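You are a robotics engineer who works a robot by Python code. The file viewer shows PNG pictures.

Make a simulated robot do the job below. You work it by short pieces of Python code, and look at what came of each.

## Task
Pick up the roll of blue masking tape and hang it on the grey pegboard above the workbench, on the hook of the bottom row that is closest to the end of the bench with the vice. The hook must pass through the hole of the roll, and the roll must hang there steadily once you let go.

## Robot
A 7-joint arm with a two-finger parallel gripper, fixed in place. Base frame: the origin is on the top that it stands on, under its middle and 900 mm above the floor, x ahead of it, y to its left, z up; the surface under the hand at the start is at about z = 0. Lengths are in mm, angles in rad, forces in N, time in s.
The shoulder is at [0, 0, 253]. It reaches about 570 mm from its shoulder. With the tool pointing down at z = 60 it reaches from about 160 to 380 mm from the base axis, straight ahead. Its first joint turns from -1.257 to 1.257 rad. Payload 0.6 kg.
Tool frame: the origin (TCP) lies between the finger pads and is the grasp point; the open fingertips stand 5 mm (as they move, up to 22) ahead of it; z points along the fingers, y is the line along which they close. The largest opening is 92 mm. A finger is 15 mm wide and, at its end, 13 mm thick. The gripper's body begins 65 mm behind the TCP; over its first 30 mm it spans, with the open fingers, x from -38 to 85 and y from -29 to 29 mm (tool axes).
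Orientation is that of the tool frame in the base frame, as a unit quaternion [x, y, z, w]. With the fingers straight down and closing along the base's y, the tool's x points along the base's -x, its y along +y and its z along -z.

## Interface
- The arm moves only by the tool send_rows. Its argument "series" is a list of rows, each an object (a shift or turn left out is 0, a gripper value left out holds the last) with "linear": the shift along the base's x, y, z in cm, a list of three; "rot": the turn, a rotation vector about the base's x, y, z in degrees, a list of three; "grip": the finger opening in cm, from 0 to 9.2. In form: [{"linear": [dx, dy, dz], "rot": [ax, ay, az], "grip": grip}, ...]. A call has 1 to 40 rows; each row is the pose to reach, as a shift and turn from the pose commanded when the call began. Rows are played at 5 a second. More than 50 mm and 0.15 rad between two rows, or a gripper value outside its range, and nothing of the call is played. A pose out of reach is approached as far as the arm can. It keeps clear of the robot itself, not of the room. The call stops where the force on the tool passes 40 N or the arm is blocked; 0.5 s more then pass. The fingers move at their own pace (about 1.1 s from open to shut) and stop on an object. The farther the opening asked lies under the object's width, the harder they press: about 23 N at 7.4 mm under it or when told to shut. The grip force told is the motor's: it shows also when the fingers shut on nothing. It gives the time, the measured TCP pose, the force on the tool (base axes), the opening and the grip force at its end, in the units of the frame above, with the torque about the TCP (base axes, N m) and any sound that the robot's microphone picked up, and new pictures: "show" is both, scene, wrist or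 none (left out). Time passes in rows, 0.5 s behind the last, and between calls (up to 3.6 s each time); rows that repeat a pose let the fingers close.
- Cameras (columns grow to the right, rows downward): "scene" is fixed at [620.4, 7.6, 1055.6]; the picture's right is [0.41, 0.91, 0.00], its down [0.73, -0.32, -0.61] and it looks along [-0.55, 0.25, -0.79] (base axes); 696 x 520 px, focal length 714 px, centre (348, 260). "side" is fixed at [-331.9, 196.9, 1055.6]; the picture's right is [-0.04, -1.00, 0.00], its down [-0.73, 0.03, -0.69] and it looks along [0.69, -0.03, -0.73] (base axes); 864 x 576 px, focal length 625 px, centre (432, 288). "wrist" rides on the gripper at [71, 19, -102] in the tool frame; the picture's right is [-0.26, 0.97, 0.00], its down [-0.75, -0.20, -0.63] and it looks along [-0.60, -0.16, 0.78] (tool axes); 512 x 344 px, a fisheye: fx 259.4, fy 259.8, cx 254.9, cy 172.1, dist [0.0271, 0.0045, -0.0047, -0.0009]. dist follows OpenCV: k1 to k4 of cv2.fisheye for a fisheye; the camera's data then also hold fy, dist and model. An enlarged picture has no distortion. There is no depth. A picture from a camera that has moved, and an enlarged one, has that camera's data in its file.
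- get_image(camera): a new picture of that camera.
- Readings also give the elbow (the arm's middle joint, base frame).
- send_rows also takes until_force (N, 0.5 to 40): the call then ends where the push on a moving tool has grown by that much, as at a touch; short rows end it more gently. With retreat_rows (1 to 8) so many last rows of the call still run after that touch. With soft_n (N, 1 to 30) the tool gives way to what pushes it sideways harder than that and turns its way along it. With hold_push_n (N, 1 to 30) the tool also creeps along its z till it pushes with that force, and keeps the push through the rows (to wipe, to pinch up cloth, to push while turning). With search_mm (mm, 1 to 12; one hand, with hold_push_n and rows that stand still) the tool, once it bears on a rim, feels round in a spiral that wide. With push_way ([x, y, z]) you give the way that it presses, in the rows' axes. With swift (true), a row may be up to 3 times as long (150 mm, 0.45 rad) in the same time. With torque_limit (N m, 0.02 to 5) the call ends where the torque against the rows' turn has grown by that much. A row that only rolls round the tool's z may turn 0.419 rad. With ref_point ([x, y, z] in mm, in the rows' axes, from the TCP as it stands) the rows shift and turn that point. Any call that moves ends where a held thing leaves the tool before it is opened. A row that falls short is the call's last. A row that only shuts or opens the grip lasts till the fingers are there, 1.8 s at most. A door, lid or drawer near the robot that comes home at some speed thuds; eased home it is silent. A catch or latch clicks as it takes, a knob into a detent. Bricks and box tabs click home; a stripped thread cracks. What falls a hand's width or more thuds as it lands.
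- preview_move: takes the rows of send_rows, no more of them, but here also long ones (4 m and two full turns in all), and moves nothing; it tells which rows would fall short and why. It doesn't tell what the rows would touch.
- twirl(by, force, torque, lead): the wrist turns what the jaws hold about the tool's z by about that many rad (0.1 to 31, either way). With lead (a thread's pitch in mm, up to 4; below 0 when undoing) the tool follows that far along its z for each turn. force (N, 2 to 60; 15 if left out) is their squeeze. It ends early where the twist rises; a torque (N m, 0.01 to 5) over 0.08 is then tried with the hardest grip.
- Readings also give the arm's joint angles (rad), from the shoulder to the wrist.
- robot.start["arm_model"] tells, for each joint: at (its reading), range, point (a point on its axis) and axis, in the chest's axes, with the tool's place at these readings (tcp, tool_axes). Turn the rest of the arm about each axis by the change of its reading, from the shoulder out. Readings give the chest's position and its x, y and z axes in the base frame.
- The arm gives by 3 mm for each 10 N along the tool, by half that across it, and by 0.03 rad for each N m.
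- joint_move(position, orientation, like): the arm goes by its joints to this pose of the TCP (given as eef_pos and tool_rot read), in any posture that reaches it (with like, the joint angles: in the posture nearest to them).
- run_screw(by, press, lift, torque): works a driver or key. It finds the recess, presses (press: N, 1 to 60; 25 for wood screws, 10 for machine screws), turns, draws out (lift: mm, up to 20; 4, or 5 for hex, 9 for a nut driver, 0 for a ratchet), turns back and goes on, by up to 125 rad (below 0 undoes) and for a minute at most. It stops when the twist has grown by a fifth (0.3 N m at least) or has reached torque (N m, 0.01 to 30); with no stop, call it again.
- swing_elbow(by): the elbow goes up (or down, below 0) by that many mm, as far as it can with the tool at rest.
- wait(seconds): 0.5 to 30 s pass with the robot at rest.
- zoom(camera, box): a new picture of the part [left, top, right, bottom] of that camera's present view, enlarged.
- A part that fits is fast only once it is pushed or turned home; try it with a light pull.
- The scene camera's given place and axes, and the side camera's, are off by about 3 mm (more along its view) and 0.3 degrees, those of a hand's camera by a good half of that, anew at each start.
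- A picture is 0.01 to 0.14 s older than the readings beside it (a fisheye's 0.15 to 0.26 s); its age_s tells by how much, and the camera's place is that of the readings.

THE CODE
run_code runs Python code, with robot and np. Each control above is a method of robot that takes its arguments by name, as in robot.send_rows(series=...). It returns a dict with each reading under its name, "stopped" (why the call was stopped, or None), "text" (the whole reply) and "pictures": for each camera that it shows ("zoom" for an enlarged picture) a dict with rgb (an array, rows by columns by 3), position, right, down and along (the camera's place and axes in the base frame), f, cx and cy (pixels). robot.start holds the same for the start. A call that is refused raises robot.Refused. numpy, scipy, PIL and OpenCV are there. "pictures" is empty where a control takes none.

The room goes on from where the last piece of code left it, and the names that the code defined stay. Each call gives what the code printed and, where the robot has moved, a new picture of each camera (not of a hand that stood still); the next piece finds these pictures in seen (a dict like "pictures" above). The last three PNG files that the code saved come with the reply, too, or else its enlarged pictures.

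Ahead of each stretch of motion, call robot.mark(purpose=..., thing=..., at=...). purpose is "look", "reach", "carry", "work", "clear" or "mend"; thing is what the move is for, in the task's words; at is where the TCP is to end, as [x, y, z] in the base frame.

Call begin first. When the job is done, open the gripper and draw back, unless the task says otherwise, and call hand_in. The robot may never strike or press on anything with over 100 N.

Request:
begin()

```text
The code runs in /workdir/runs/start0.
time_s: 0.0
eef_pos: [230.8, 58.3, 308.8]
tool_rot: [0.0, 1.0, 0.0, 0.001]
contact_force: [0.3, 0.5, 0.4]
wrist_torque: [0.0, -0.01, 0.01]
gripper_width: 92.2
grip_force: 0.1
joint angles: [-0.272, 0.171, -0.031, 1.215, 0.03, 1.756, 0.213]
elbow: [53.4, 15.9, 434.2]
chest position: [0.1, -1.0, 252.4]
chest axes: [[1.0, 0.0, 0.0], [0.0, 1.0, 0.0], [0.0, 0.0, 1.0]]
at 0 s; pictures: scene, wrist, side
```

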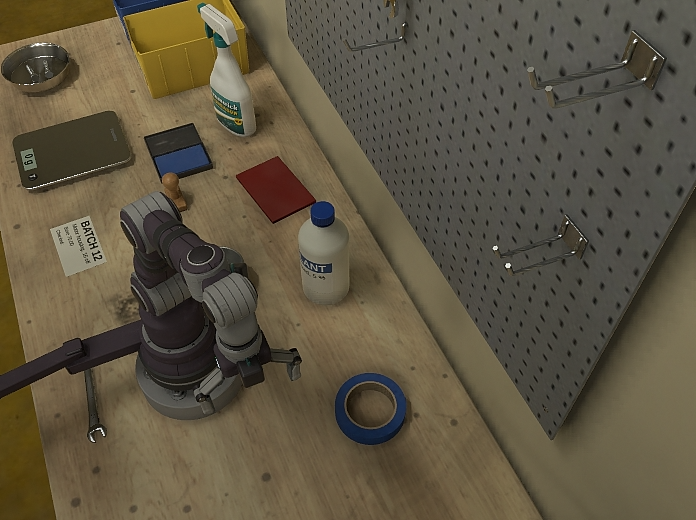

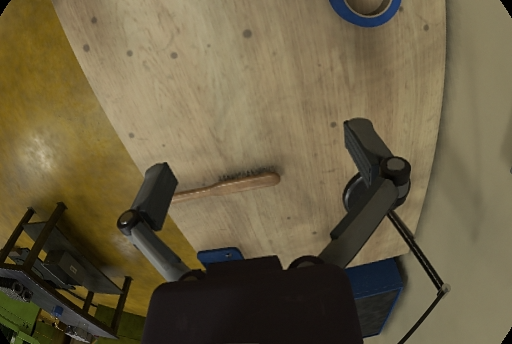

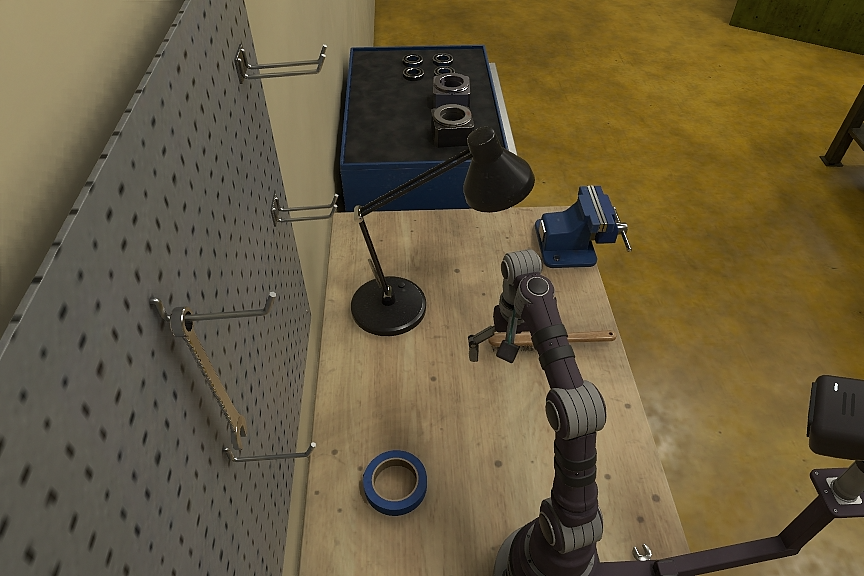

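```python
print(robot.start.keys())
print(robot.start['arm_model'])
for k,v in robot.start['pictures'].items():
    print(k,{a:b for a,b in v.items() if a!='rgb'})
from PIL import Image
Z={}
def zoom(name,cam,box):
    r=robot.zoom(camera=cam,box=box)
    p=r['pictures']['zoom']; Z[name]=p
    Image.fromarray(p['rgb']).save(name+'.png')
    print(name,p['rgb'].shape,{a:b for a,b in p.items() if a!='rgb'})
    return p
zoom('h_scene','scene',[480,195,600,285])
zoom('h_side','side',[235,160,379,256])
zoom('t_scene','scene',[312,364,432,454])
```

```text
dict_keys(['stopped', 'text', 'time_s', 'eef_pos', 'tool_rot', 'contact_force', 'wrist_torque', 'gripper_width', 'grip_force', 'joint angles', 'elbow', 'chest position', 'chest axes', 'pictures', 'arm_model'])
{'at': [-0.27314, 0.17157, -0.03194, 1.21457, 0.0295, 1.75563, 0.21258], 'range': [[-1.20428, 1.20428], [-1.46608, 2.05949], [-2.56563, 2.56563], [0.03491, 2.56563], [-1.46608, 1.46608], [-2.00713, 2.00713], [-3.00197, 3.00197]], 'point': [[0.0, 0.0, -103.0], [0.0, 0.0, 0.0], [9.4, 2.6, 56.2], [52.9, 14.1, 183.4], [185.2, 46.9, 231.9], [230.4, 56.7, 240.5], [230.4, 56.7, 182.5]], 'axis': [[0.0, 0.0, -1.0], [-0.2697, 0.9629, 0.0], [0.1644, 0.0461, 0.9853], [-0.2394, 0.9709, -0.0054], [0.1797, 0.0388, -0.983], [-0.2111, 0.9775, 0.0], [0.0001, 0.0, -1.0]], 'slides': [False, False, False, False, False, False, False], 'tcp': [230.4, 56.7, 56.5], 'tool_axes': [[-1.0, -0.0001, -0.0001], [-0.0001, 1.0, 0.0], [0.0001, 0.0, -1.0]]}
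scene {'position': array([ 620.4,    7.6, 1055.6]), 'right': array([0.4087, 0.9127, 0.    ]), 'down': array([ 0.7252, -0.3248, -0.6071]), 'along': array([-0.5541,  0.2481, -0.7946]), 'f': 714.3, 'cx': 348.0, 'cy': 260.0, 'age_s': 0.055}
wrist {'position': array([159. ,  76.8, 410.8]), 'right': array([2.614e-01, 9.652e-01, 1.000e-04]), 'down': array([ 0.7539, -0.2042,  0.6244]), 'along': array([ 0.6027, -0.1631, -0.7812]), 'f': 259.4, 'cx': 254.9, 'cy': 172.1, 'fy': 259.8, 'dist': array([ 0.0271,  0.0045, -0.0047, -0.0009]), 'model': 'fisheye', 'age_s': 0.186}
side {'position': array([-331.9,  196.9, 1055.6]), 'right': array([-0.0436, -0.999 ,  0.    ]), 'down': array([-0.7265,  0.0317, -0.6865]), 'along': array([ 0.6858, -0.0299, -0.7272]), 'f': 624.8, 'cx': 432.0, 'cy': 288.0, 'age_s': 0.088}
h_scene (520, 696, 3) {'position': array([ 620.4,    7.6, 1055.6]), 'right': array([0.4087, 0.9127, 0.    ]), 'down': array([ 0.7252, -0.3248, -0.6071]), 'along': array([-0.5541,  0.2481, -0.7946]), 'f': 4127.3, 'cx': -761.3, 'cy': 375.6, 'age_s': 0.055}
h_side (576, 864, 3) {'position': array([-331.9,  196.9, 1055.6]), 'right': array([-0.0436, -0.999 ,  0.    ]), 'down': array([-0.7265,  0.0317, -0.6865]), 'along': array([ 0.6858, -0.0299, -0.7272]), 'f': 3748.9, 'cx': 1182.0, 'cy': 768.0, 'age_s': 0.088}
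t_scene (520, 696, 3) {'position': array([ 620.4,    7.6, 1055.6]), 'right': array([0.4087, 0.9127, 0.    ]), 'down': array([ 0.7252, -0.3248, -0.6071]), 'along': array([-0.5541,  0.2481, -0.7946]), 'f': 4127.3, 'cx': 209.3, 'cy': -600.9, 'age_s': 0.055}
at 0 s; pictures: h_scene.png, h_side.png, t_scene.png
```

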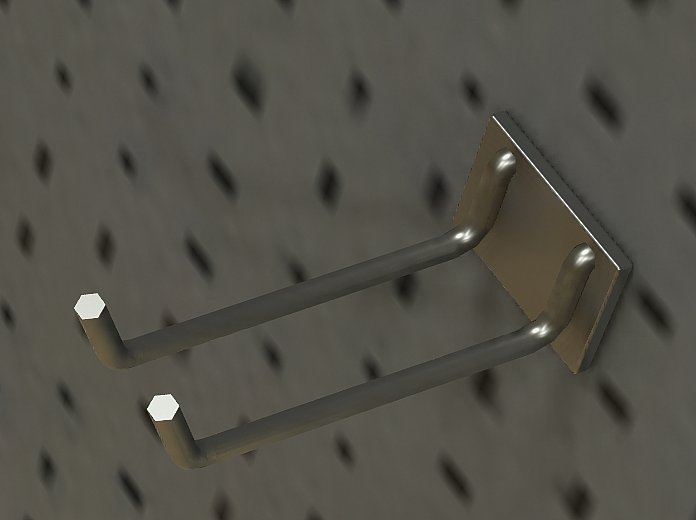

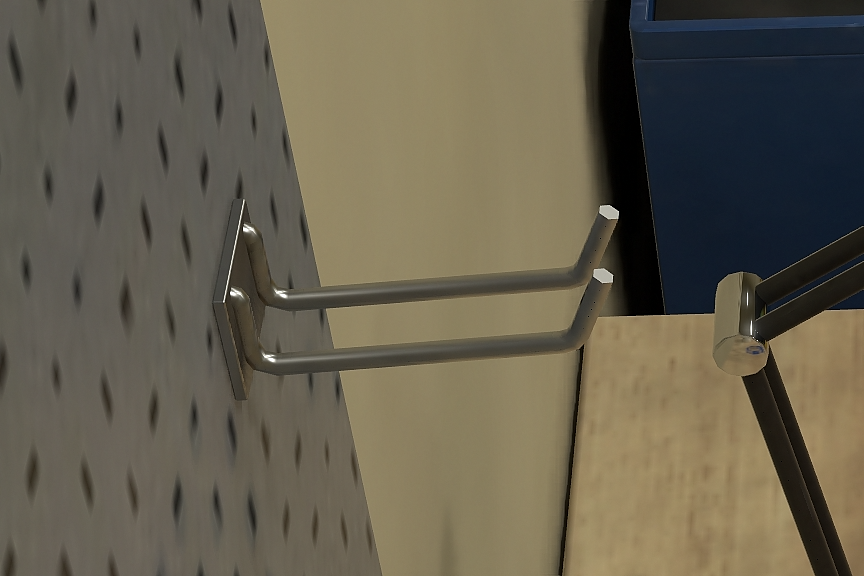

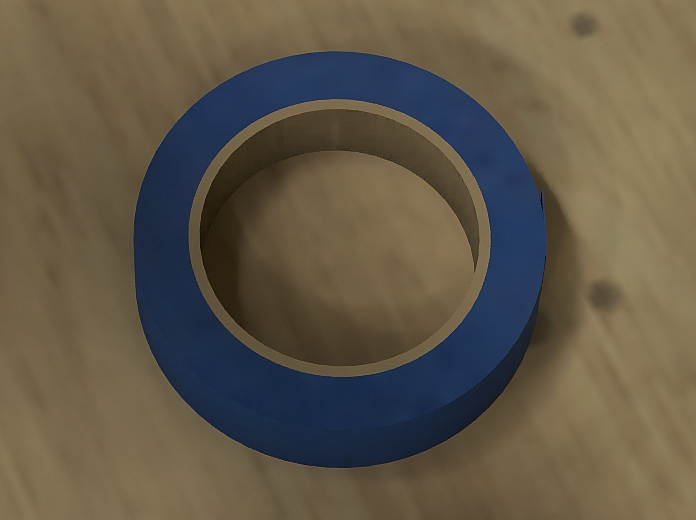

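```python
def ray(p,u,v):
    d=np.array(p['along'])+np.array(p['right'])*(u-p['cx'])/p['f']+np.array(p['down'])*(v-p['cy'])/p['f']
    return np.array(p['position'],float),d/np.linalg.norm(d)
def tri(*rs):
    A=np.zeros((3,3));b=np.zeros(3)
    for o,d in rs:
        M=np.eye(3)-np.outer(d,d);A+=M;b+=M@o
    x=np.linalg.solve(A,b)
    return x.round(1),[round(float(np.linalg.norm(np.cross(x-o,d))),1) for o,d in rs]
def onz(r,z):
    o,d=r;return o+d*(z-o[2])/d[2]
def proj(p,X):
    X=np.atleast_2d(X)-np.array(p['position'])
    z=X@np.array(p['along'])
    return np.c_[p['cx']+p['f']*(X@np.array(p['right']))/z,p['cy']+p['f']*(X@np.array(p['down']))/z]
a,b=Z['h_scene'],Z['h_side']
for n,s,t in [('tip near',(90,306),(603,275)),('tip far',(163,407),(609,212)),('bend near',(120,355),(572,341)),('bend far',(194,455),(579,277)),('root near',(466,238),(262,364)),('root far',(541,333),(277,299)),('top near',(506,160),(236,295)),('top far',(583,255),(250,232)),('plate corner',(493,116),(223,302)),('plate c2',(620,270),(245,199))]:
    print(n,tri(ray(a,*s),ray(b,*t)))
S=robot.start['pictures']
print('upper tip',tri(ray(S['scene'],531,70),ray(S['side'],323,56)),tri(ray(S['scene'],548,89),ray(S['side'],325,47)))
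print('single tip',tri(ray(S['scene'],347,42),ray(S['side'],313,445)))
print('single root',tri(ray(S['scene'],404,38),ray(S['side'],234,459)))
zoom('t_side','side',[323,435,467,531])
zoom('b_side','side',[100,0,460,480])
zoom('b_scene','scene',[260,0,696,450])
```

```text
tip near (array([304.8, 295.3, 541.9]), [1.5, 1.5])
tip far (array([326.6, 295.3, 541.7]), [1.4, 1.4])
bend near (array([304.5, 304.3, 524. ]), [1.7, 1.7])
bend far (array([326.7, 304.3, 524. ]), [1.8, 1.8])
root near (array([304.7, 372.4, 520. ]), [1.7, 1.7])
root far (array([326.7, 371.8, 520.2]), [1.8, 1.8])
top near (array([304.9, 374.5, 539.3]), [1.7, 1.7])
top far (array([326.7, 374.3, 539.2]), [1.8, 1.8])
plate corner (array([298.3, 375.7, 542.8]), [1.6, 1.6])
plate c2 (array([333.7, 375.5, 542.8]), [1.6, 1.6])
upper tip (array([304.9, 285.6, 744.1]), [1.2, 1.2]) (array([326.3, 285.1, 743.8]), [1.3, 1.3])
single tip (array([-36.9, 297. , 539. ]), [3.5, 3.5])
single root (array([-37.7, 373.7, 521.1]), [4.2, 4.2])
t_side (576, 864, 3) {'position': array([-331.9,  196.9, 1055.6]), 'right': array([-0.0436, -0.999 ,  0.    ]), 'down': array([-0.7265,  0.0317, -0.6865]), 'along': array([ 0.6858, -0.0299, -0.7272]), 'f': 3748.9, 'cx': 654.0, 'cy': -882.0, 'age_s': 0.088}
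b_side (576, 864, 3) {'position': array([-331.9,  196.9, 1055.6]), 'right': array([-0.0436, -0.999 ,  0.    ]), 'down': array([-0.7265,  0.0317, -0.6865]), 'along': array([ 0.6858, -0.0299, -0.7272]), 'f': 749.8, 'cx': 518.4, 'cy': 345.6, 'age_s': 0.088}
b_scene (520, 696, 3) {'position': array([ 620.4,    7.6, 1055.6]), 'right': array([0.4087, 0.9127, 0.    ]), 'down': array([ 0.7252, -0.3248, -0.6071]), 'along': array([-0.5541,  0.2481, -0.7946]), 'f': 825.5, 'cx': 293.9, 'cy': 300.4, 'age_s': 0.055}
at 0 s; pictures: t_side.png, b_side.png, b_scene.png
```

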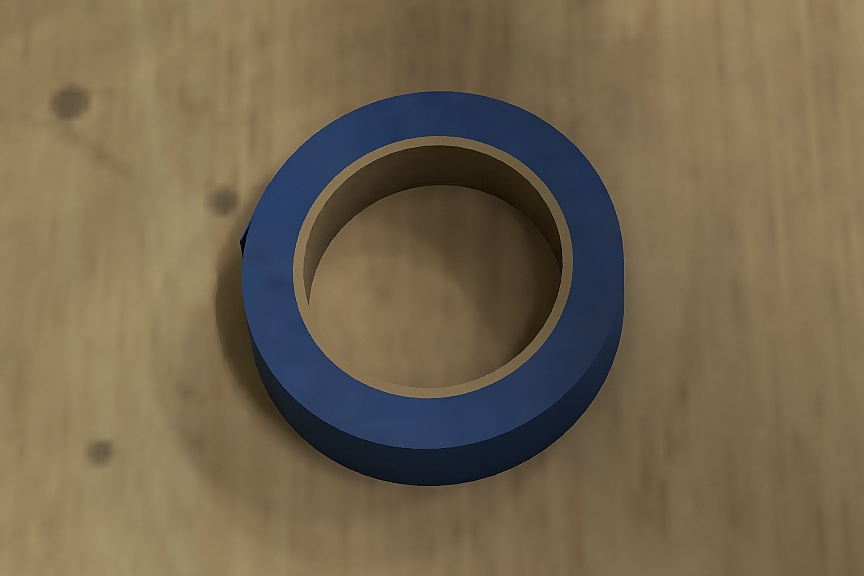

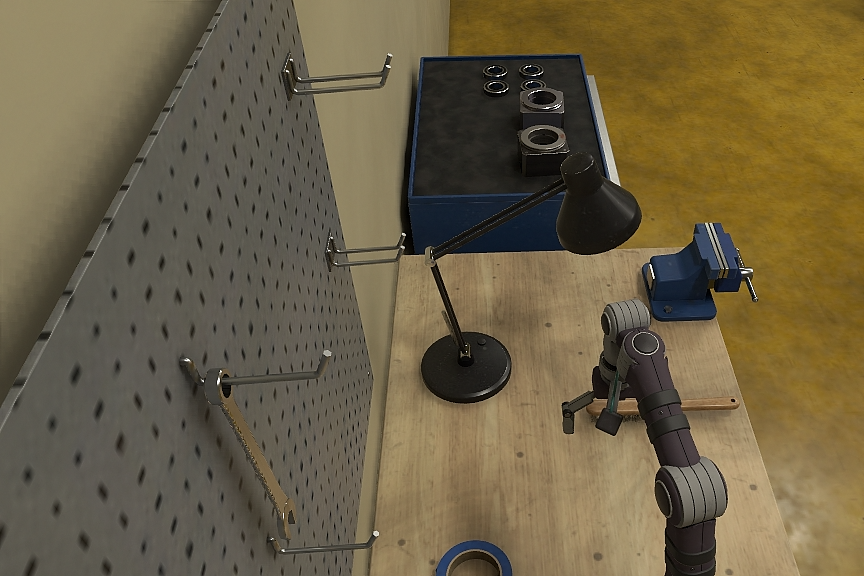

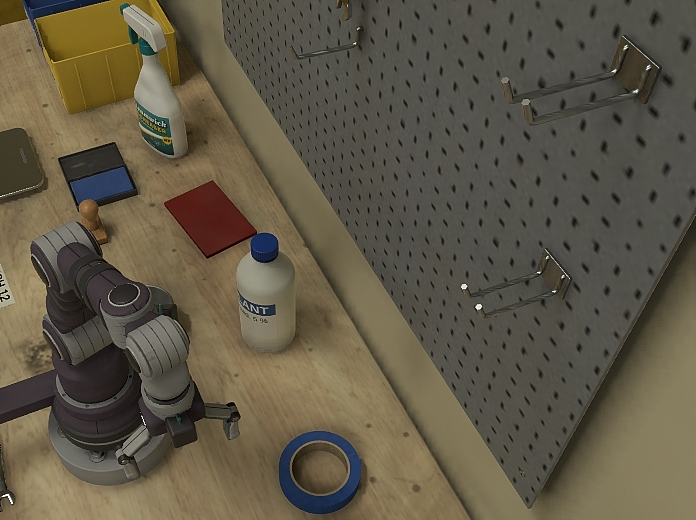

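```python
import cv2
from scipy.optimize import least_squares
def contours(p):
    im=p['rgb'].astype(float)
    m=((cv2.GaussianBlur(im[...,2]-im[...,0],(0,0),1))>0).astype(np.uint8)
    cs,h=cv2.findContours(m,cv2.RETR_CCOMP,cv2.CHAIN_APPROX_NONE)
    cs=sorted(cs,key=cv2.contourArea,reverse=True)
    return cs[0][:,0],cs[1][:,0]
def circ(P):
    A=np.c_[2*P[:,:2],np.ones(len(P))];s=np.linalg.lstsq(A,(P[:,:2]**2).sum(1),rcond=None)[0]
    r=np.sqrt(s[2]+s[0]**2+s[1]**2);return s[:2].round(1),r.round(1),np.std(np.linalg.norm(P[:,:2]-s[:2],axis=1)).round(2)
for n in ['t_scene','t_side']:
    p=Z[n];o,i=contours(p)
    cy=i[:,1].mean()
    for z in [20,25,30,35]:
        print(n,z,'core',circ(np.array([onz(ray(p,*q),z) for q in i])),'outer',circ(np.array([onz(ray(p,*q),z) for q in o if q[1]<cy-60])))
    for z in [-4,0,4]:
        print(n,z,'bottom',circ(np.array([onz(ray(p,*q),z) for q in o if q[1]>cy+90])))
print(np.linalg.norm(onz(ray(Z['t_scene'],200,236),30)-onz(ray(Z['t_scene'],480,236),30)))
print('knots',tri(ray(Z['t_scene'],604,296),ray(Z['t_side'],224,201)),tri(ray(Z['t_scene'],583,25),ray(Z['t_side'],100,452)))
print('bottle base',onz(ray(S['scene'],326,285),0),'lamp base',onz(ray(S['side'],388,308),0))
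for z in [140,160,180,200]: print(onz(ray(S['scene'],322,209),z))
print('board corner', [ (lambda o,d:o+d*(378-o[1])/d[1])(*ray(S['scene'],551,439))])
```

```text
t_scene 20 core (array([175.1, 245.8]), np.float64(41.4), np.float64(0.09)) outer (array([175.1, 245.9]), np.float64(56.3), np.float64(0.09))
t_scene 25 core (array([177.3, 244.6]), np.float64(41.2), np.float64(0.09)) outer (array([177.3, 244.7]), np.float64(56.0), np.float64(0.09))
t_scene 30 core (array([179.4, 243.5]), np.float64(41.0), np.float64(0.09)) outer (array([179.4, 243.6]), np.float64(55.7), np.float64(0.08))
t_scene 35 core (array([181.6, 242.3]), np.float64(40.8), np.float64(0.09)) outer (array([181.6, 242.4]), np.float64(55.5), np.float64(0.08))
t_scene -4 bottom (array([175.7, 245.4]), np.float64(55.9), np.float64(0.08))
t_scene 0 bottom (array([177.4, 244.5]), np.float64(55.7), np.float64(0.08))
t_scene 4 bottom (array([179.1, 243.6]), np.float64(55.5), np.float64(0.08))
t_side 20 core (array([183.7, 239.7]), np.float64(41.4), np.float64(0.08)) outer (array([183.4, 239.9]), np.float64(56.3), np.float64(0.1))
t_side 25 core (array([181.2, 239.5]), np.float64(41.2), np.float64(0.08)) outer (array([180.9, 239.6]), np.float64(56.0), np.float64(0.1))
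t_side 30 core (array([178.7, 239.3]), np.float64(41.0), np.float64(0.08)) outer (array([178.5, 239.4]), np.float64(55.7), np.float64(0.1))
t_side 35 core (array([176.2, 239.1]), np.float64(40.8), np.float64(0.08)) outer (array([176. , 239.2]), np.float64(55.5), np.float64(0.1))
t_side -4 bottom (array([183.2, 239.6]), np.float64(55.9), np.float64(0.08))
t_side 0 bottom (array([181.2, 239.5]), np.float64(55.6), np.float64(0.08))
t_side 4 bottom (array([179.3, 239.3]), np.float64(55.4), np.float64(0.08))
75.81940020675732
knots (array([214.8, 305.6,   4.8]), [2.2, 2.2]) (array([137.8, 338.7,   5.1]), [2.3, 2.3])
bottle base [-79.97897859 277.52892293   0.        ] lamp base [605.96250703 255.32745911   0.        ]
[-136.15236669  297.74909546  140.        ]
[-119.62653954  291.41119473  160.        ]
[-103.1007124  285.073294   180.       ]
[-86.57488525 278.73539327 200.        ]
board corner [array([397.66992667, 378.        , 232.60402724])]
at 0 s; pictures: none, as the robot has not moved
```

```python
zoom('g_scene','scene',[175,320,315,425])
zoom('g_side','side',[430,275,574,371])
zoom('t_wrist','wrist',[300,0,460,108])
```

```text
g_scene (520, 696, 3) {'position': array([ 620.4,    7.6, 1055.6]), 'right': array([0.4087, 0.9127, 0.    ]), 'down': array([ 0.7252, -0.3248, -0.6071]), 'along': array([-0.5541,  0.2481, -0.7946]), 'f': 3537.7, 'cx': 858.1, 'cy': -297.1, 'age_s': 0.055}
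g_side (576, 864, 3) {'position': array([-331.9,  196.9, 1055.6]), 'right': array([-0.0436, -0.999 ,  0.    ]), 'down': array([-0.7265,  0.0317, -0.6865]), 'along': array([ 0.6858, -0.0299, -0.7272]), 'f': 3748.9, 'cx': 12.0, 'cy': 78.0, 'age_s': 0.088}
t_wrist (512, 512, 3) {'position': array([159. ,  76.8, 410.8]), 'right': array([2.614e-01, 9.652e-01, 1.000e-04]), 'down': array([ 0.7539, -0.2042,  0.6244]), 'along': array([ 0.6027, -0.1631, -0.7812]), 'f': 497.6, 'cx': -89.2, 'cy': 570.7, 'age_s': 0.186}
at 0 s; pictures: g_scene.png, g_side.png, t_wrist.png
```

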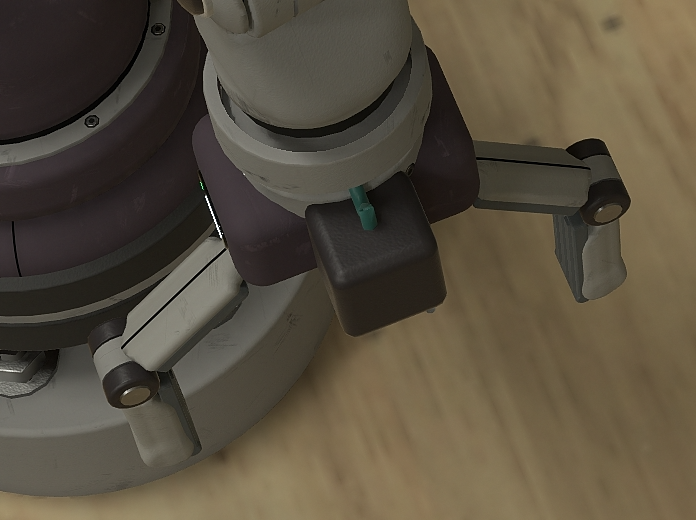

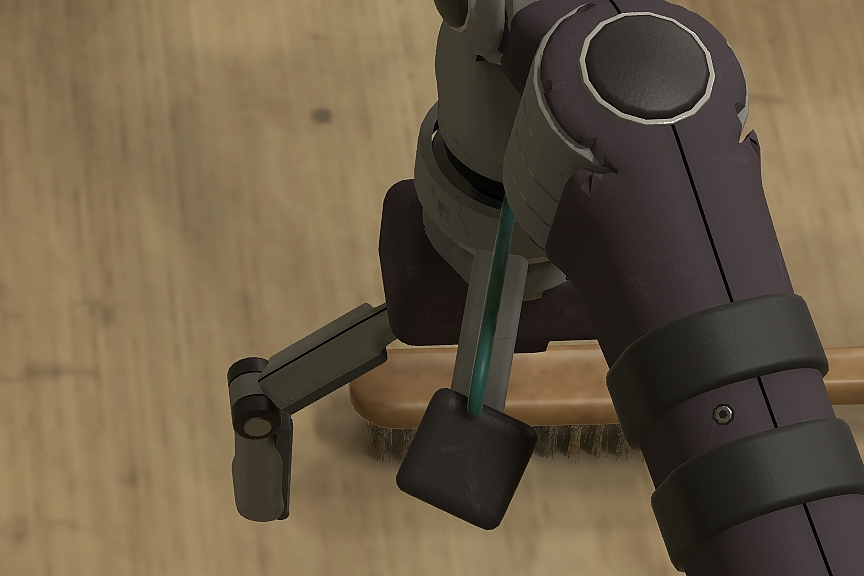

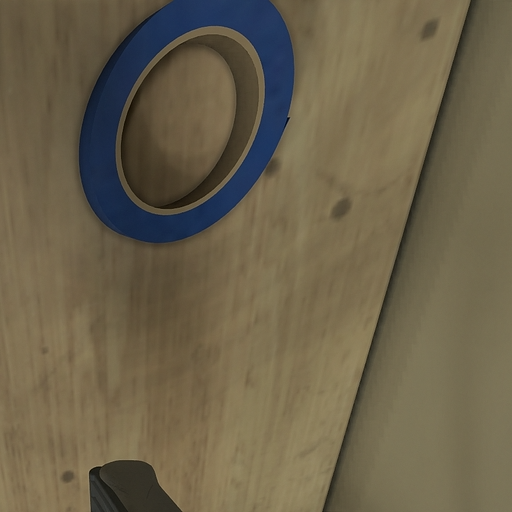

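```python
p=Z['t_wrist'];o,i=contours(p)
for z in [20,25,30]: print(z,circ(np.array([onz(ray(p,*q),z) for q in i])))
print('knot',tri(ray(Z['t_scene'],604,296),ray(Z['t_side'],224,201),ray(p,271,166)))
from scipy.spatial.transform import Rotation as Rt, Slerp
AM=robot.start['arm_model'];CH=np.array(robot.start['chest position'])
lo,hi=np.array(AM['range']).T
def fk(q,pts=False):
    R=np.eye(3);t=np.zeros(3);P=[]
    for k in range(7):
        ax=np.array(AM['axis'][k]);ax/=np.linalg.norm(ax);pt=np.array(AM['point'][k])
        P.append(R@pt+t+CH)
        Rk=Rt.from_rotvec(ax*(q[k]-AM['at'][k])).as_matrix()
        t=t+R@(pt-Rk@pt);R=R@Rk
    X=R@np.array(AM['tcp'])+t+CH;RR=R@np.array(AM['tool_axes']).T
    return (X,RR,np.array(P)) if pts else (X,RR)
def ik(X,R,q0,w=0.5):
    q0=np.clip(q0,lo+1e-3,hi-1e-3)
    def f(q):
        x,r=fk(q);return np.r_[x-X,200*Rt.from_matrix(r@R.T).as_rotvec(),w*(q-q0)]
    s=least_squares(f,q0,bounds=(lo,hi));return s.x,np.linalg.norm(s.fun[:6])
q0=np.array(robot.start['joint angles'])
def frame(y,z):
    return np.c_[np.cross(y,z),y,z]
C=np.array([179,242,12.5])
def grasp(a,az,C=C,h=26.5):
    a=np.radians(a);az=np.radians(az)
    t=np.array([np.cos(az),np.sin(az),0]);er=np.array([np.sin(az),-np.cos(az),0])
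    R=frame(-er,np.sin(a)*t+np.array([0,0,-np.cos(a)]))
    mid=(-7.5/np.cos(a)+(h-25)*np.tan(a)+21*np.sin(a)+7.5*np.cos(a))/2
    X=C+46.5*er-mid*t;X[2]=h
    return X,R
np.set_printoptions(precision=2,suppress=True,linewidth=150)
for a in [0,15,20,25,30,35]:
    Xg,Rg=grasp(a,45);qg,e=ik(Xg,Rg,q0)
    ct=Rg.T@(C-Xg)
    print(a,'grasp',Xg,qg,round(e,2))
    ar=np.radians(a);Rh=frame(np.array([0,0,1.]),np.array([np.sin(ar),np.cos(ar),0]))
    for c in [(316,265,525),(316,340,525),(316,340,490)]:
        Xh=np.array(c)-Rh@ct
        q,e=ik(Xh,Rh,np.array([-0.7,0.2,0,0.8,0,0,1.]),0.1);print('   ',Xh,q,round(e,2))
```

```text
20 (array([181.8, 239.1]), np.float64(41.4), np.float64(0.15))
25 (array([181.5, 237.1]), np.float64(40.9), np.float64(0.15))
30 (array([181.2, 235. ]), np.float64(40.3), np.float64(0.14))
knot (array([215.4, 304.4,   1.1]), [4.6, 0.8, 4.1])
0 grasp [211.88 209.12  26.5 ] [-0.75  0.93  0.05  1.57  0.05  0.65 -0.03] 0.0
    [316.  251.  478.5] [-0.07  0.95  1.53  0.24  0.    1.25  0.62] 8.7
    [316.  326.  478.5] [-0.3   0.97  1.4   0.24  0.    1.01  0.62] 23.88
    [316.  326.  443.5] [-0.3   1.05  1.42  0.24  0.    1.04  0.54] 10.11
15 grasp [210.   207.24  26.5 ] [-0.7   0.8   0.11  1.94  0.07  0.15 -0.04] 0.01
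    [313.34 251.   478.5 ] [ 0.09  0.65  0.62  0.69 -0.95  0.48  1.62] 0.0
    [313.34 326.   478.5 ] [-0.29  0.83  0.92  0.39 -0.32  0.74  1.14] 0.0
    [313.34 326.   443.5 ] [-0.23  0.69  0.44  0.76 -0.73  0.31  1.47] 0.0
20 grasp [209.48 206.72  26.5 ] [-0.69  0.78  0.12  2.04  0.08 -0.02 -0.04] 0.01
    [312.6 251.  478.5] [-0.02  0.46  0.27  0.88 -0.99  0.23  1.7 ] 0.0
    [312.6 326.  478.5] [-0.28  0.67  0.56  0.63 -0.51  0.47  1.45] 0.0
    [312.6 326.  443.5] [-0.31  0.55  0.28  0.96 -0.68  0.15  1.51] 0.0
25 grasp [209.02 206.26  26.5 ] [-0.68  0.78  0.13  2.12  0.08 -0.2  -0.04] 0.01
    [311.95 251.   478.5 ] [-0.14  0.33  0.09  1.07 -0.92  0.13  1.69] 0.0
    [311.95 326.   478.5 ] [-0.35  0.53  0.36  0.81 -0.49  0.31  1.53] 0.0
    [311.95 326.   443.5 ] [-0.39  0.45  0.19  1.1  -0.57  0.07  1.51] 0.0
30 grasp [208.63 205.87  26.5 ] [-0.67  0.79  0.13  2.2   0.08 -0.37 -0.04] 0.01
    [311.4 251.  478.5] [-0.27  0.23 -0.02  1.21 -0.8   0.09  1.67] 0.0
    [311.4 326.  478.5] [-0.44  0.43  0.26  0.94 -0.38  0.24  1.55] 0.0
    [311.4 326.  443.5] [-0.48  0.38  0.15  1.21 -0.43  0.02  1.52] 0.0
35 grasp [208.32 205.55  26.5 ] [-0.67  0.83  0.14  2.26  0.08 -0.55 -0.04] 0.01
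    [310.96 251.   478.5 ] [-0.4   0.14 -0.07  1.32 -0.64  0.08  1.64] 0.0
    [310.96 326.   478.5 ] [-0.54  0.37  0.2   1.02 -0.23  0.2   1.54] 0.0
    [310.96 326.   443.5 ] [-0.57  0.33  0.13  1.27 -0.27 -0.01  1.52] 0.0
at 0 s; pictures: none, as the robot has not moved
```

```python
cmdX=np.array(robot.start['eef_pos'],float);cmdR=Rt.from_quat(robot.start['tool_rot']).as_matrix()
def rows(poses):
    out=[]
    for P in poses:
        r={'linear':((P[0]-cmdX)/10).tolist(),'rot':np.degrees(Rt.from_matrix(P[1]@cmdR.T).as_rotvec()).tolist()}
        if len(P)>2 and P[2] is not None:r['grip']=float(P[2])/10
        out.append(r)
    return out
def play(poses,**k):
    global cmdX,cmdR,last
    last=robot.send_rows(series=rows(poses),**k)
    print(last['text'])
    if last['stopped']:
        cmdX=np.array(last['eef_pos'],float);cmdR=Rt.from_quat(last['tool_rot']).as_matrix()
    else: cmdX=np.array(poses[-1][0],float);cmdR=poses[-1][1]
    return last
def ease(s): return s*s*(3-2*s)
def bez(P,s):
    P=[np.array(x,float) for x in P]
    while len(P)>1:P=[a+(b-a)*s for a,b in zip(P,P[1:])]
    return P[0]
def slerp(A,B,s): return Rt.from_rotvec(s*Rt.from_matrix(B@A.T).as_rotvec()).as_matrix()@A
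C=np.array([180,240.5,12.5])
Xg,Rg=grasp(20,45,C)
Xp=Xg-50*Rg[:,2]
N=16
poses=[(bez([cmdX,cmdX+[-15,60,-60],Xp-90*Rg[:,2],Xp],ease(k/N)),slerp(cmdR,Rg,ease(min(1,k/(N-1)))),max(44,92-48*k/8)) for k in range(1,N+1)]
pv=robot.preview_move(series=rows(poses+[(Xg,Rg)]));print(pv['text'])
ar=np.radians(20);Rh=frame(np.array([0,0,1.]),np.array([np.sin(ar),np.cos(ar),0]))
print(robot.preview_move(series=rows([(Xp,Rg),(Xg,Rg),(Xg+[0,0,80],Rg),(np.array([312,240,478.]),Rh),(np.array([312,326,478.]),Rh),(np.array([312,326,440.]),Rh)]))['text'])
print(pv.keys())
robot.mark(purpose='reach',thing='roll of blue masking tape',at=Xg.tolist())
play(poses);print(Xp)
zoom('t_wrist2','wrist',[130,40,450,300])
```

```text
every row is in reach
every row is in reach
dict_keys(['stopped', 'text', 'every row is in reach', 'pictures'])
time_s: 3.6
eef_pos: [198.5, 191.3, 74.8]
tool_rot: [-0.376, 0.91, 0.067, 0.159]
contact_force: [-0.1, 1.0, 0.2]
wrist_torque: [0.0, 0.03, -0.03]
gripper_width: 44.1
grip_force: 0.0
joint angles: [-0.515, 0.517, 0.319, 2.196, 0.15, 0.101, -0.058]
elbow: [95.7, 61.8, 410.8]
joints allow a turn about the tool's z of: [3.142, -2.967]
chest position: [0.1, -1.0, 252.4]
chest axes: [[1.0, 0.0, 0.0], [0.0, 1.0, 0.0], [0.0, 0.0, 1.0]]
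[198.39 193.12  73.48]
t_wrist2 (512, 512, 3) {'position': array([113.7, 133.8, 146.9]), 'right': array([-0.5 ,  0.86,  0.09]), 'down': array([0.5 , 0.2 , 0.84]), 'along': array([ 0.71,  0.47, -0.53]), 'f': 322.2, 'cx': 183.1, 'cy': 260.1, 'age_s': 0.196}
at 4 s; pictures: scene, wrist, side, t_wrist2.png
```

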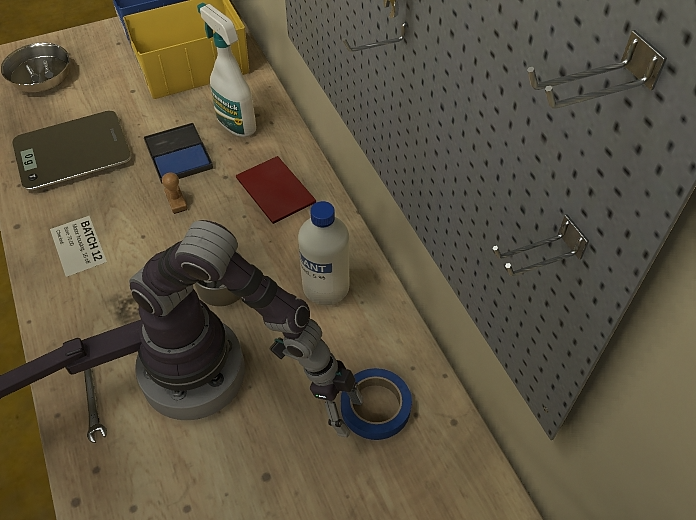

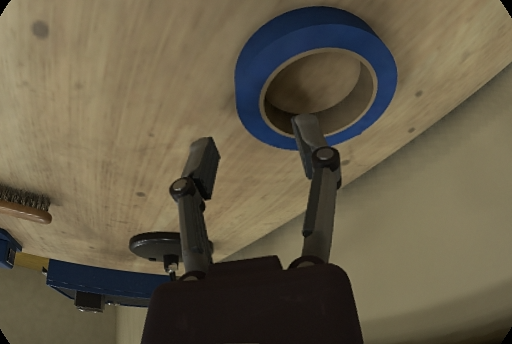

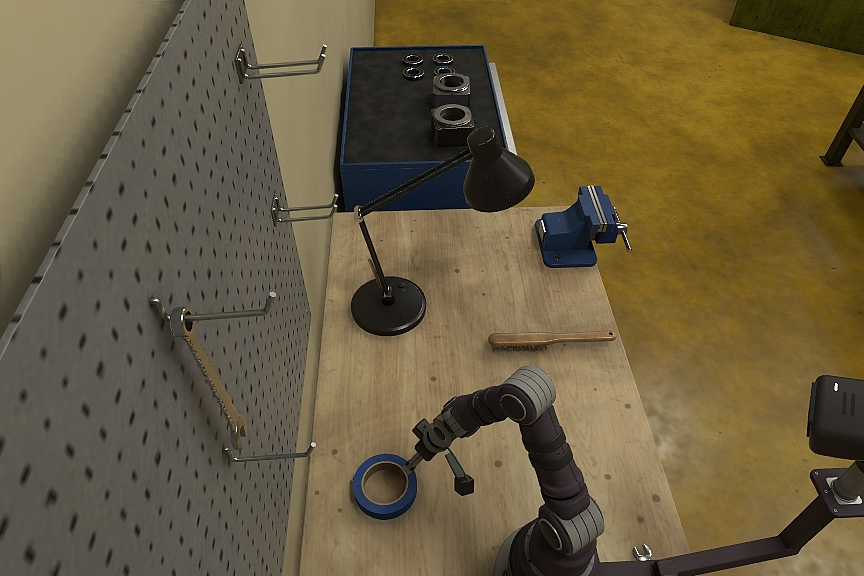

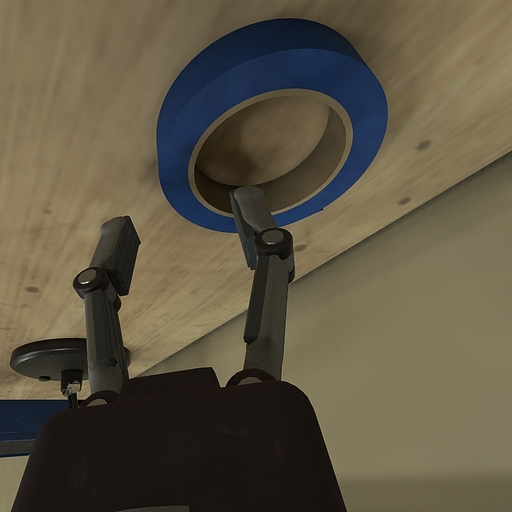

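```python
zoom('t_scene2','scene',[312,360,432,450])
zoom('t_side2','side',[313,435,457,531])
zoom('t_wrist2','wrist',[170,0,420,200])
def edge(p):
    im=p['rgb'].astype(float)
    m=((cv2.GaussianBlur(im[...,2]-im[...,0],(0,0),1))>6).astype(np.uint8)
    n,l,st,_=cv2.connectedComponentsWithStats(m)
    m=(l==1+np.argmax(st[1:,4])).astype(np.uint8)
    cs,h=cv2.findContours(m,cv2.RETR_CCOMP,cv2.CHAIN_APPROX_NONE)
    return np.concatenate([c[:,0] for c in cs])
rng=np.random.default_rng(0)
def ransac(P,r0,tol=0.4):
    best=None
    for _ in range(3000):
        Q=P[rng.choice(len(P),3,replace=False)]
        c,r,_s=circ(Q)
        if abs(r-r0)>3:continue
        m=abs(np.linalg.norm(P[:,:2]-c,axis=1)-r)<tol
        if best is None or m.sum()>best.sum():best=m
    return circ(P[best]),best.sum()
for n in ['t_scene2','t_side2','t_wrist2']:
    E=edge(Z[n])
    for z in [25,28]:
        print(n,z,ransac(np.array([onz(ray(Z[n],*q),z) for q in E]),41.2))
```

```text
t_scene2 (520, 696, 3) {'position': array([ 620.4,    7.6, 1055.6]), 'right': array([0.41, 0.91, 0.  ]), 'down': array([ 0.73, -0.32, -0.61]), 'along': array([-0.55,  0.25, -0.79]), 'f': 4127.3, 'cx': 209.3, 'cy': -577.8, 'age_s': 0.062}
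t_side2 (576, 864, 3) {'position': array([-331.9,  196.9, 1055.6]), 'right': array([-0.04, -1.  ,  0.  ]), 'down': array([-0.73,  0.03, -0.69]), 'along': array([ 0.69, -0.03, -0.73]), 'f': 3748.9, 'cx': 714.0, 'cy': -882.0, 'age_s': 0.095}
t_wrist2 (512, 512, 3) {'position': array([113.8, 133.8, 146.8]), 'right': array([-0.5 ,  0.86,  0.09]), 'down': array([0.5 , 0.2 , 0.84]), 'along': array([ 0.71,  0.47, -0.53]), 'f': 404.4, 'cx': 159.4, 'cy': 414.2, 'age_s': 0.193}
t_scene2 25 ((array([159.7, 296.6]), np.float64(41.3), np.float64(0.09)), np.int64(801))
t_scene2 28 ((array([161. , 295.8]), np.float64(41.2), np.float64(0.09)), np.int64(801))
t_side2 25 ((array([164.6, 287.9]), np.float64(41.2), np.float64(0.08)), np.int64(784))
t_side2 28 ((array([163.2, 287.6]), np.float64(41.1), np.float64(0.08)), np.int64(784))
t_wrist2 25 ((array([168.7, 281.4]), np.float64(40.7), np.float64(0.16)), np.int64(491))
t_wrist2 28 ((array([167.3, 277.7]), np.float64(39.7), np.float64(0.16)), np.int64(490))
at 4 s; pictures: t_scene2.png, t_side2.png, t_wrist2.png
```

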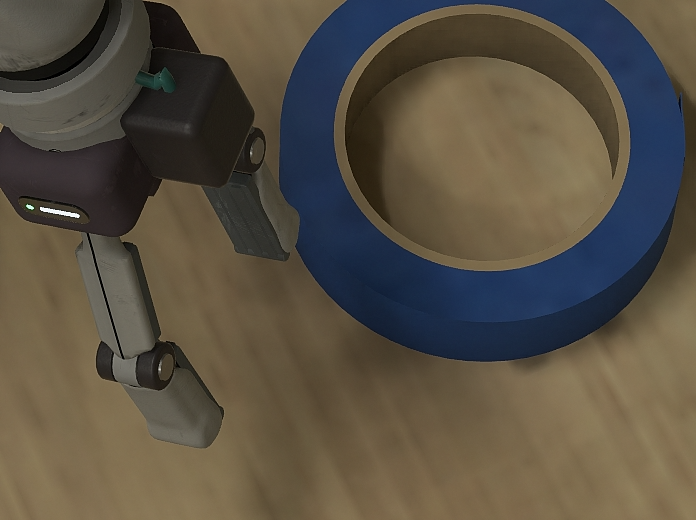

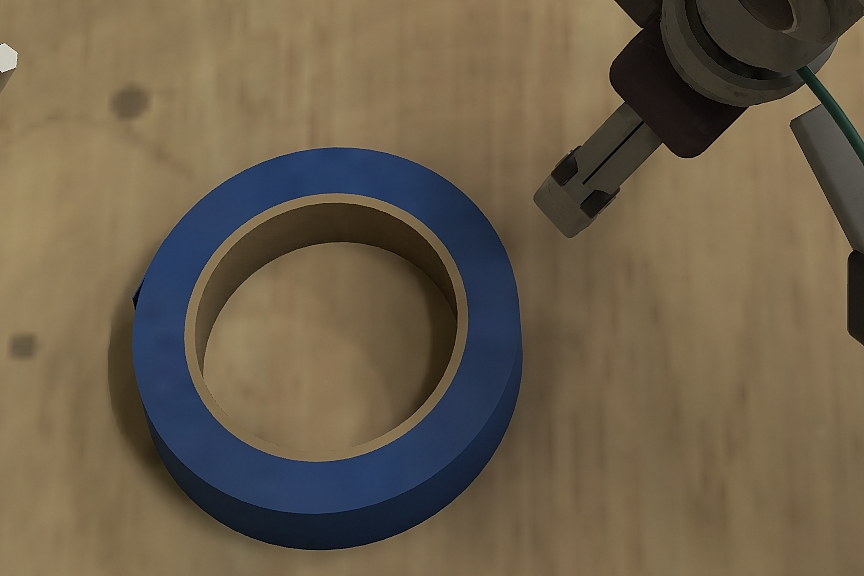

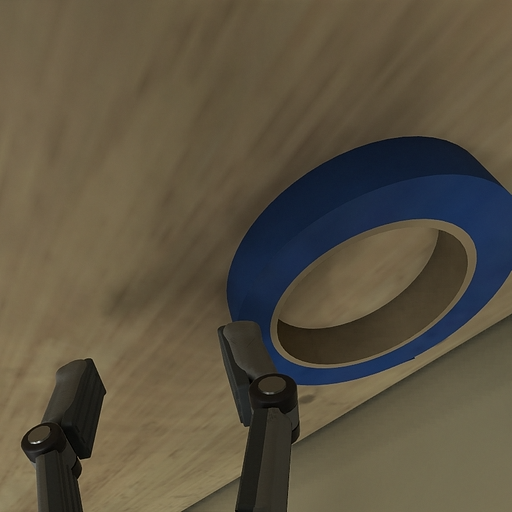

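```python
for rep in range(2):
    zoom('t_scene2','scene',[332,345,452,435])
    zoom('t_side2','side',[300,440,444,536])
    zoom('t_wrist2','wrist',[240,0,460,200])
    for n in ['t_scene2','t_side2','t_wrist2']:
        E=edge(Z[n])
        for z in [23.5,25]:
            print(n,z,ransac(np.array([onz(ray(Z[n],*q),z) for q in E]),41.2))
```

```text
t_scene2 (520, 696, 3) {'position': array([ 620.4,    7.6, 1055.6]), 'right': array([0.41, 0.91, 0.  ]), 'down': array([ 0.73, -0.32, -0.61]), 'along': array([-0.55,  0.25, -0.79]), 'f': 4127.3, 'cx': 93.8, 'cy': -491.1, 'age_s': 0.062}
t_side2 (576, 864, 3) {'position': array([-331.9,  196.9, 1055.6]), 'right': array([-0.04, -1.  ,  0.  ]), 'down': array([-0.73,  0.03, -0.69]), 'along': array([ 0.69, -0.03, -0.73]), 'f': 3748.9, 'cx': 792.0, 'cy': -912.0, 'age_s': 0.095}
t_wrist2 (512, 512, 3) {'position': array([113.8, 133.8, 146.8]), 'right': array([-0.5 ,  0.86,  0.09]), 'down': array([0.5 , 0.2 , 0.84]), 'along': array([ 0.71,  0.47, -0.53]), 'f': 401.7, 'cx': 26.6, 'cy': 432.0, 'age_s': 0.193}
t_scene2 23.5 ((array([159., 297.]), np.float64(41.4), np.float64(0.09)), np.int64(801))
t_scene2 25 ((array([159.7, 296.6]), np.float64(41.3), np.float64(0.09)), np.int64(801))
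t_side2 23.5 ((array([165.3, 288. ]), np.float64(41.3), np.float64(0.08)), np.int64(784))
t_side2 25 ((array([164.6, 287.9]), np.float64(41.2), np.float64(0.08)), np.int64(784))
t_wrist2 23.5 ((array([169.4, 283.2]), np.float64(41.3), np.float64(0.17)), np.int64(487))
t_wrist2 25 ((array([168.7, 281.4]), np.float64(40.8), np.float64(0.17)), np.int64(486))
t_scene2 (520, 696, 3) {'position': array([ 620.4,    7.6, 1055.6]), 'right': array([0.41, 0.91, 0.  ]), 'down': array([ 0.73, -0.32, -0.61]), 'along': array([-0.55,  0.25, -0.79]), 'f': 4127.3, 'cx': 93.8, 'cy': -491.1, 'age_s': 0.062}
t_side2 (576, 864, 3) {'position': array([-331.9,  196.9, 1055.6]), 'right': array([-0.04, -1.  ,  0.  ]), 'down': array([-0.73,  0.03, -0.69]), 'along': array([ 0.69, -0.03, -0.73]), 'f': 3748.9, 'cx': 792.0, 'cy': -912.0, 'age_s': 0.095}
t_wrist2 (512, 512, 3) {'position': array([113.8, 133.8, 146.8]), 'right': array([-0.5 ,  0.86,  0.09]), 'down': array([0.5 , 0.2 , 0.84]), 'along': array([ 0.71,  0.47, -0.53]), 'f': 401.7, 'cx': 26.6, 'cy': 432.0, 'age_s': 0.193}
t_scene2 23.5 ((array([159., 297.]), np.float64(41.4), np.float64(0.09)), np.int64(800))
t_scene2 25 ((array([159.7, 296.6]), np.float64(41.3), np.float64(0.09)), np.int64(800))
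t_side2 23.5 ((array([165.3, 288. ]), np.float64(41.3), np.float64(0.08)), np.int64(784))
t_side2 25 ((array([164.6, 287.9]), np.float64(41.2), np.float64(0.08)), np.int64(784))
t_wrist2 23.5 ((array([169.4, 283.2]), np.float64(41.2), np.float64(0.17)), np.int64(487))
t_wrist2 25 ((array([168.7, 281.4]), np.float64(40.7), np.float64(0.16)), np.int64(485))
at 4 s; pictures: t_scene2.png, t_side2.png, t_wrist2.png
```

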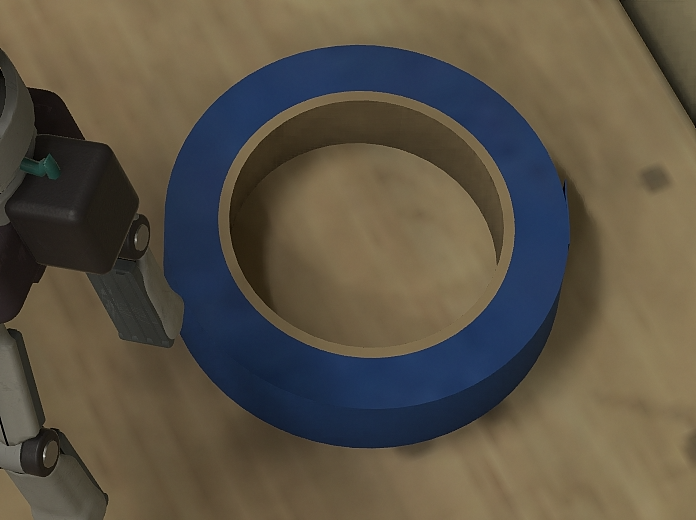

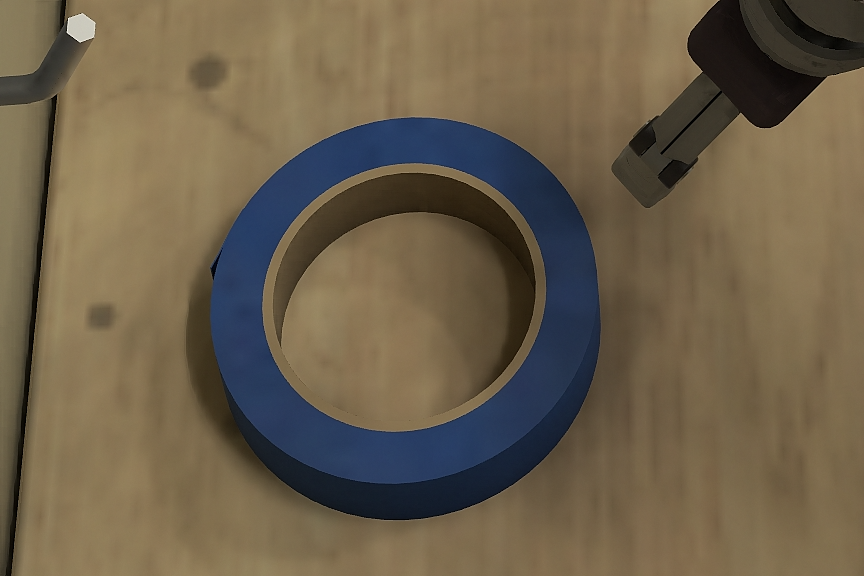

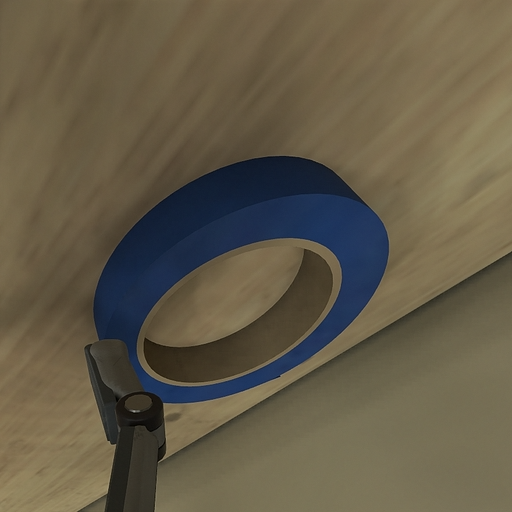

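```python
print({k:v['age_s'] for k,v in seen.items()})
print(robot.wait(seconds=0.5)['text'])
def quiet_zoom(name,cam,box):
    p=robot.zoom(camera=cam,box=box)['pictures']['zoom'];Z[name]=p;Image.fromarray(p['rgb']).save(name+'.png');return p
quiet_zoom('t_scene2','scene',[332,335,472,440])
quiet_zoom('t_side2','side',[290,440,434,536])
quiet_zoom('t_wrist2','wrist',[240,0,460,200])
for n in ['t_scene2','t_side2','t_wrist2']:
    E=edge(Z[n])
    for z in [23.5,25]:
        print(n,Z[n]['age_s'],z,ransac(np.array([onz(ray(Z[n],*q),z) for q in E]),41.2))
```

```text
{'scene': 0.095, 'wrist': 0.193, 'side': 0.062}
time_s: 4.5
eef_pos: [198.6, 191.3, 74.7]
tool_rot: [-0.376, 0.91, 0.067, 0.159]
contact_force: [0.3, -0.1, -0.2]
mean force: [-0.14, -0.45, -0.05]
wrist_torque: [0.01, 0.01, 0.01]
gripper_width: 44.1
grip_force: 0.1
joint angles: [-0.513, 0.518, 0.319, 2.194, 0.15, 0.099, -0.058]
elbow: [92.5, 63.8, 406.4]
chest position: [0.1, -1.0, 252.4]
chest axes: [[1.0, 0.0, 0.0], [0.0, 1.0, 0.0], [0.0, 0.0, 1.0]]
t_scene2 0.038 23.5 ((array([157.1, 302.7]), np.float64(41.4), np.float64(0.11)), np.int64(684))
t_scene2 0.038 25 ((array([157.7, 302.3]), np.float64(41.4), np.float64(0.1)), np.int64(684))
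t_side2 0.072 23.5 ((array([162.2, 297.1]), np.float64(41.3), np.float64(0.08)), np.int64(787))
t_side2 0.072 25 ((array([161.5, 296.9]), np.float64(41.2), np.float64(0.08)), np.int64(787))
t_wrist2 0.203 23.5 ((array([165., 296.]), np.float64(41.2), np.float64(0.17)), np.int64(477))
t_wrist2 0.203 25 ((array([164.4, 294.1]), np.float64(40.8), np.float64(0.17)), np.int64(478))
at 5 s; pictures: scene, wrist, side, t_scene2.png, t_side2.png, t_wrist2.png
```

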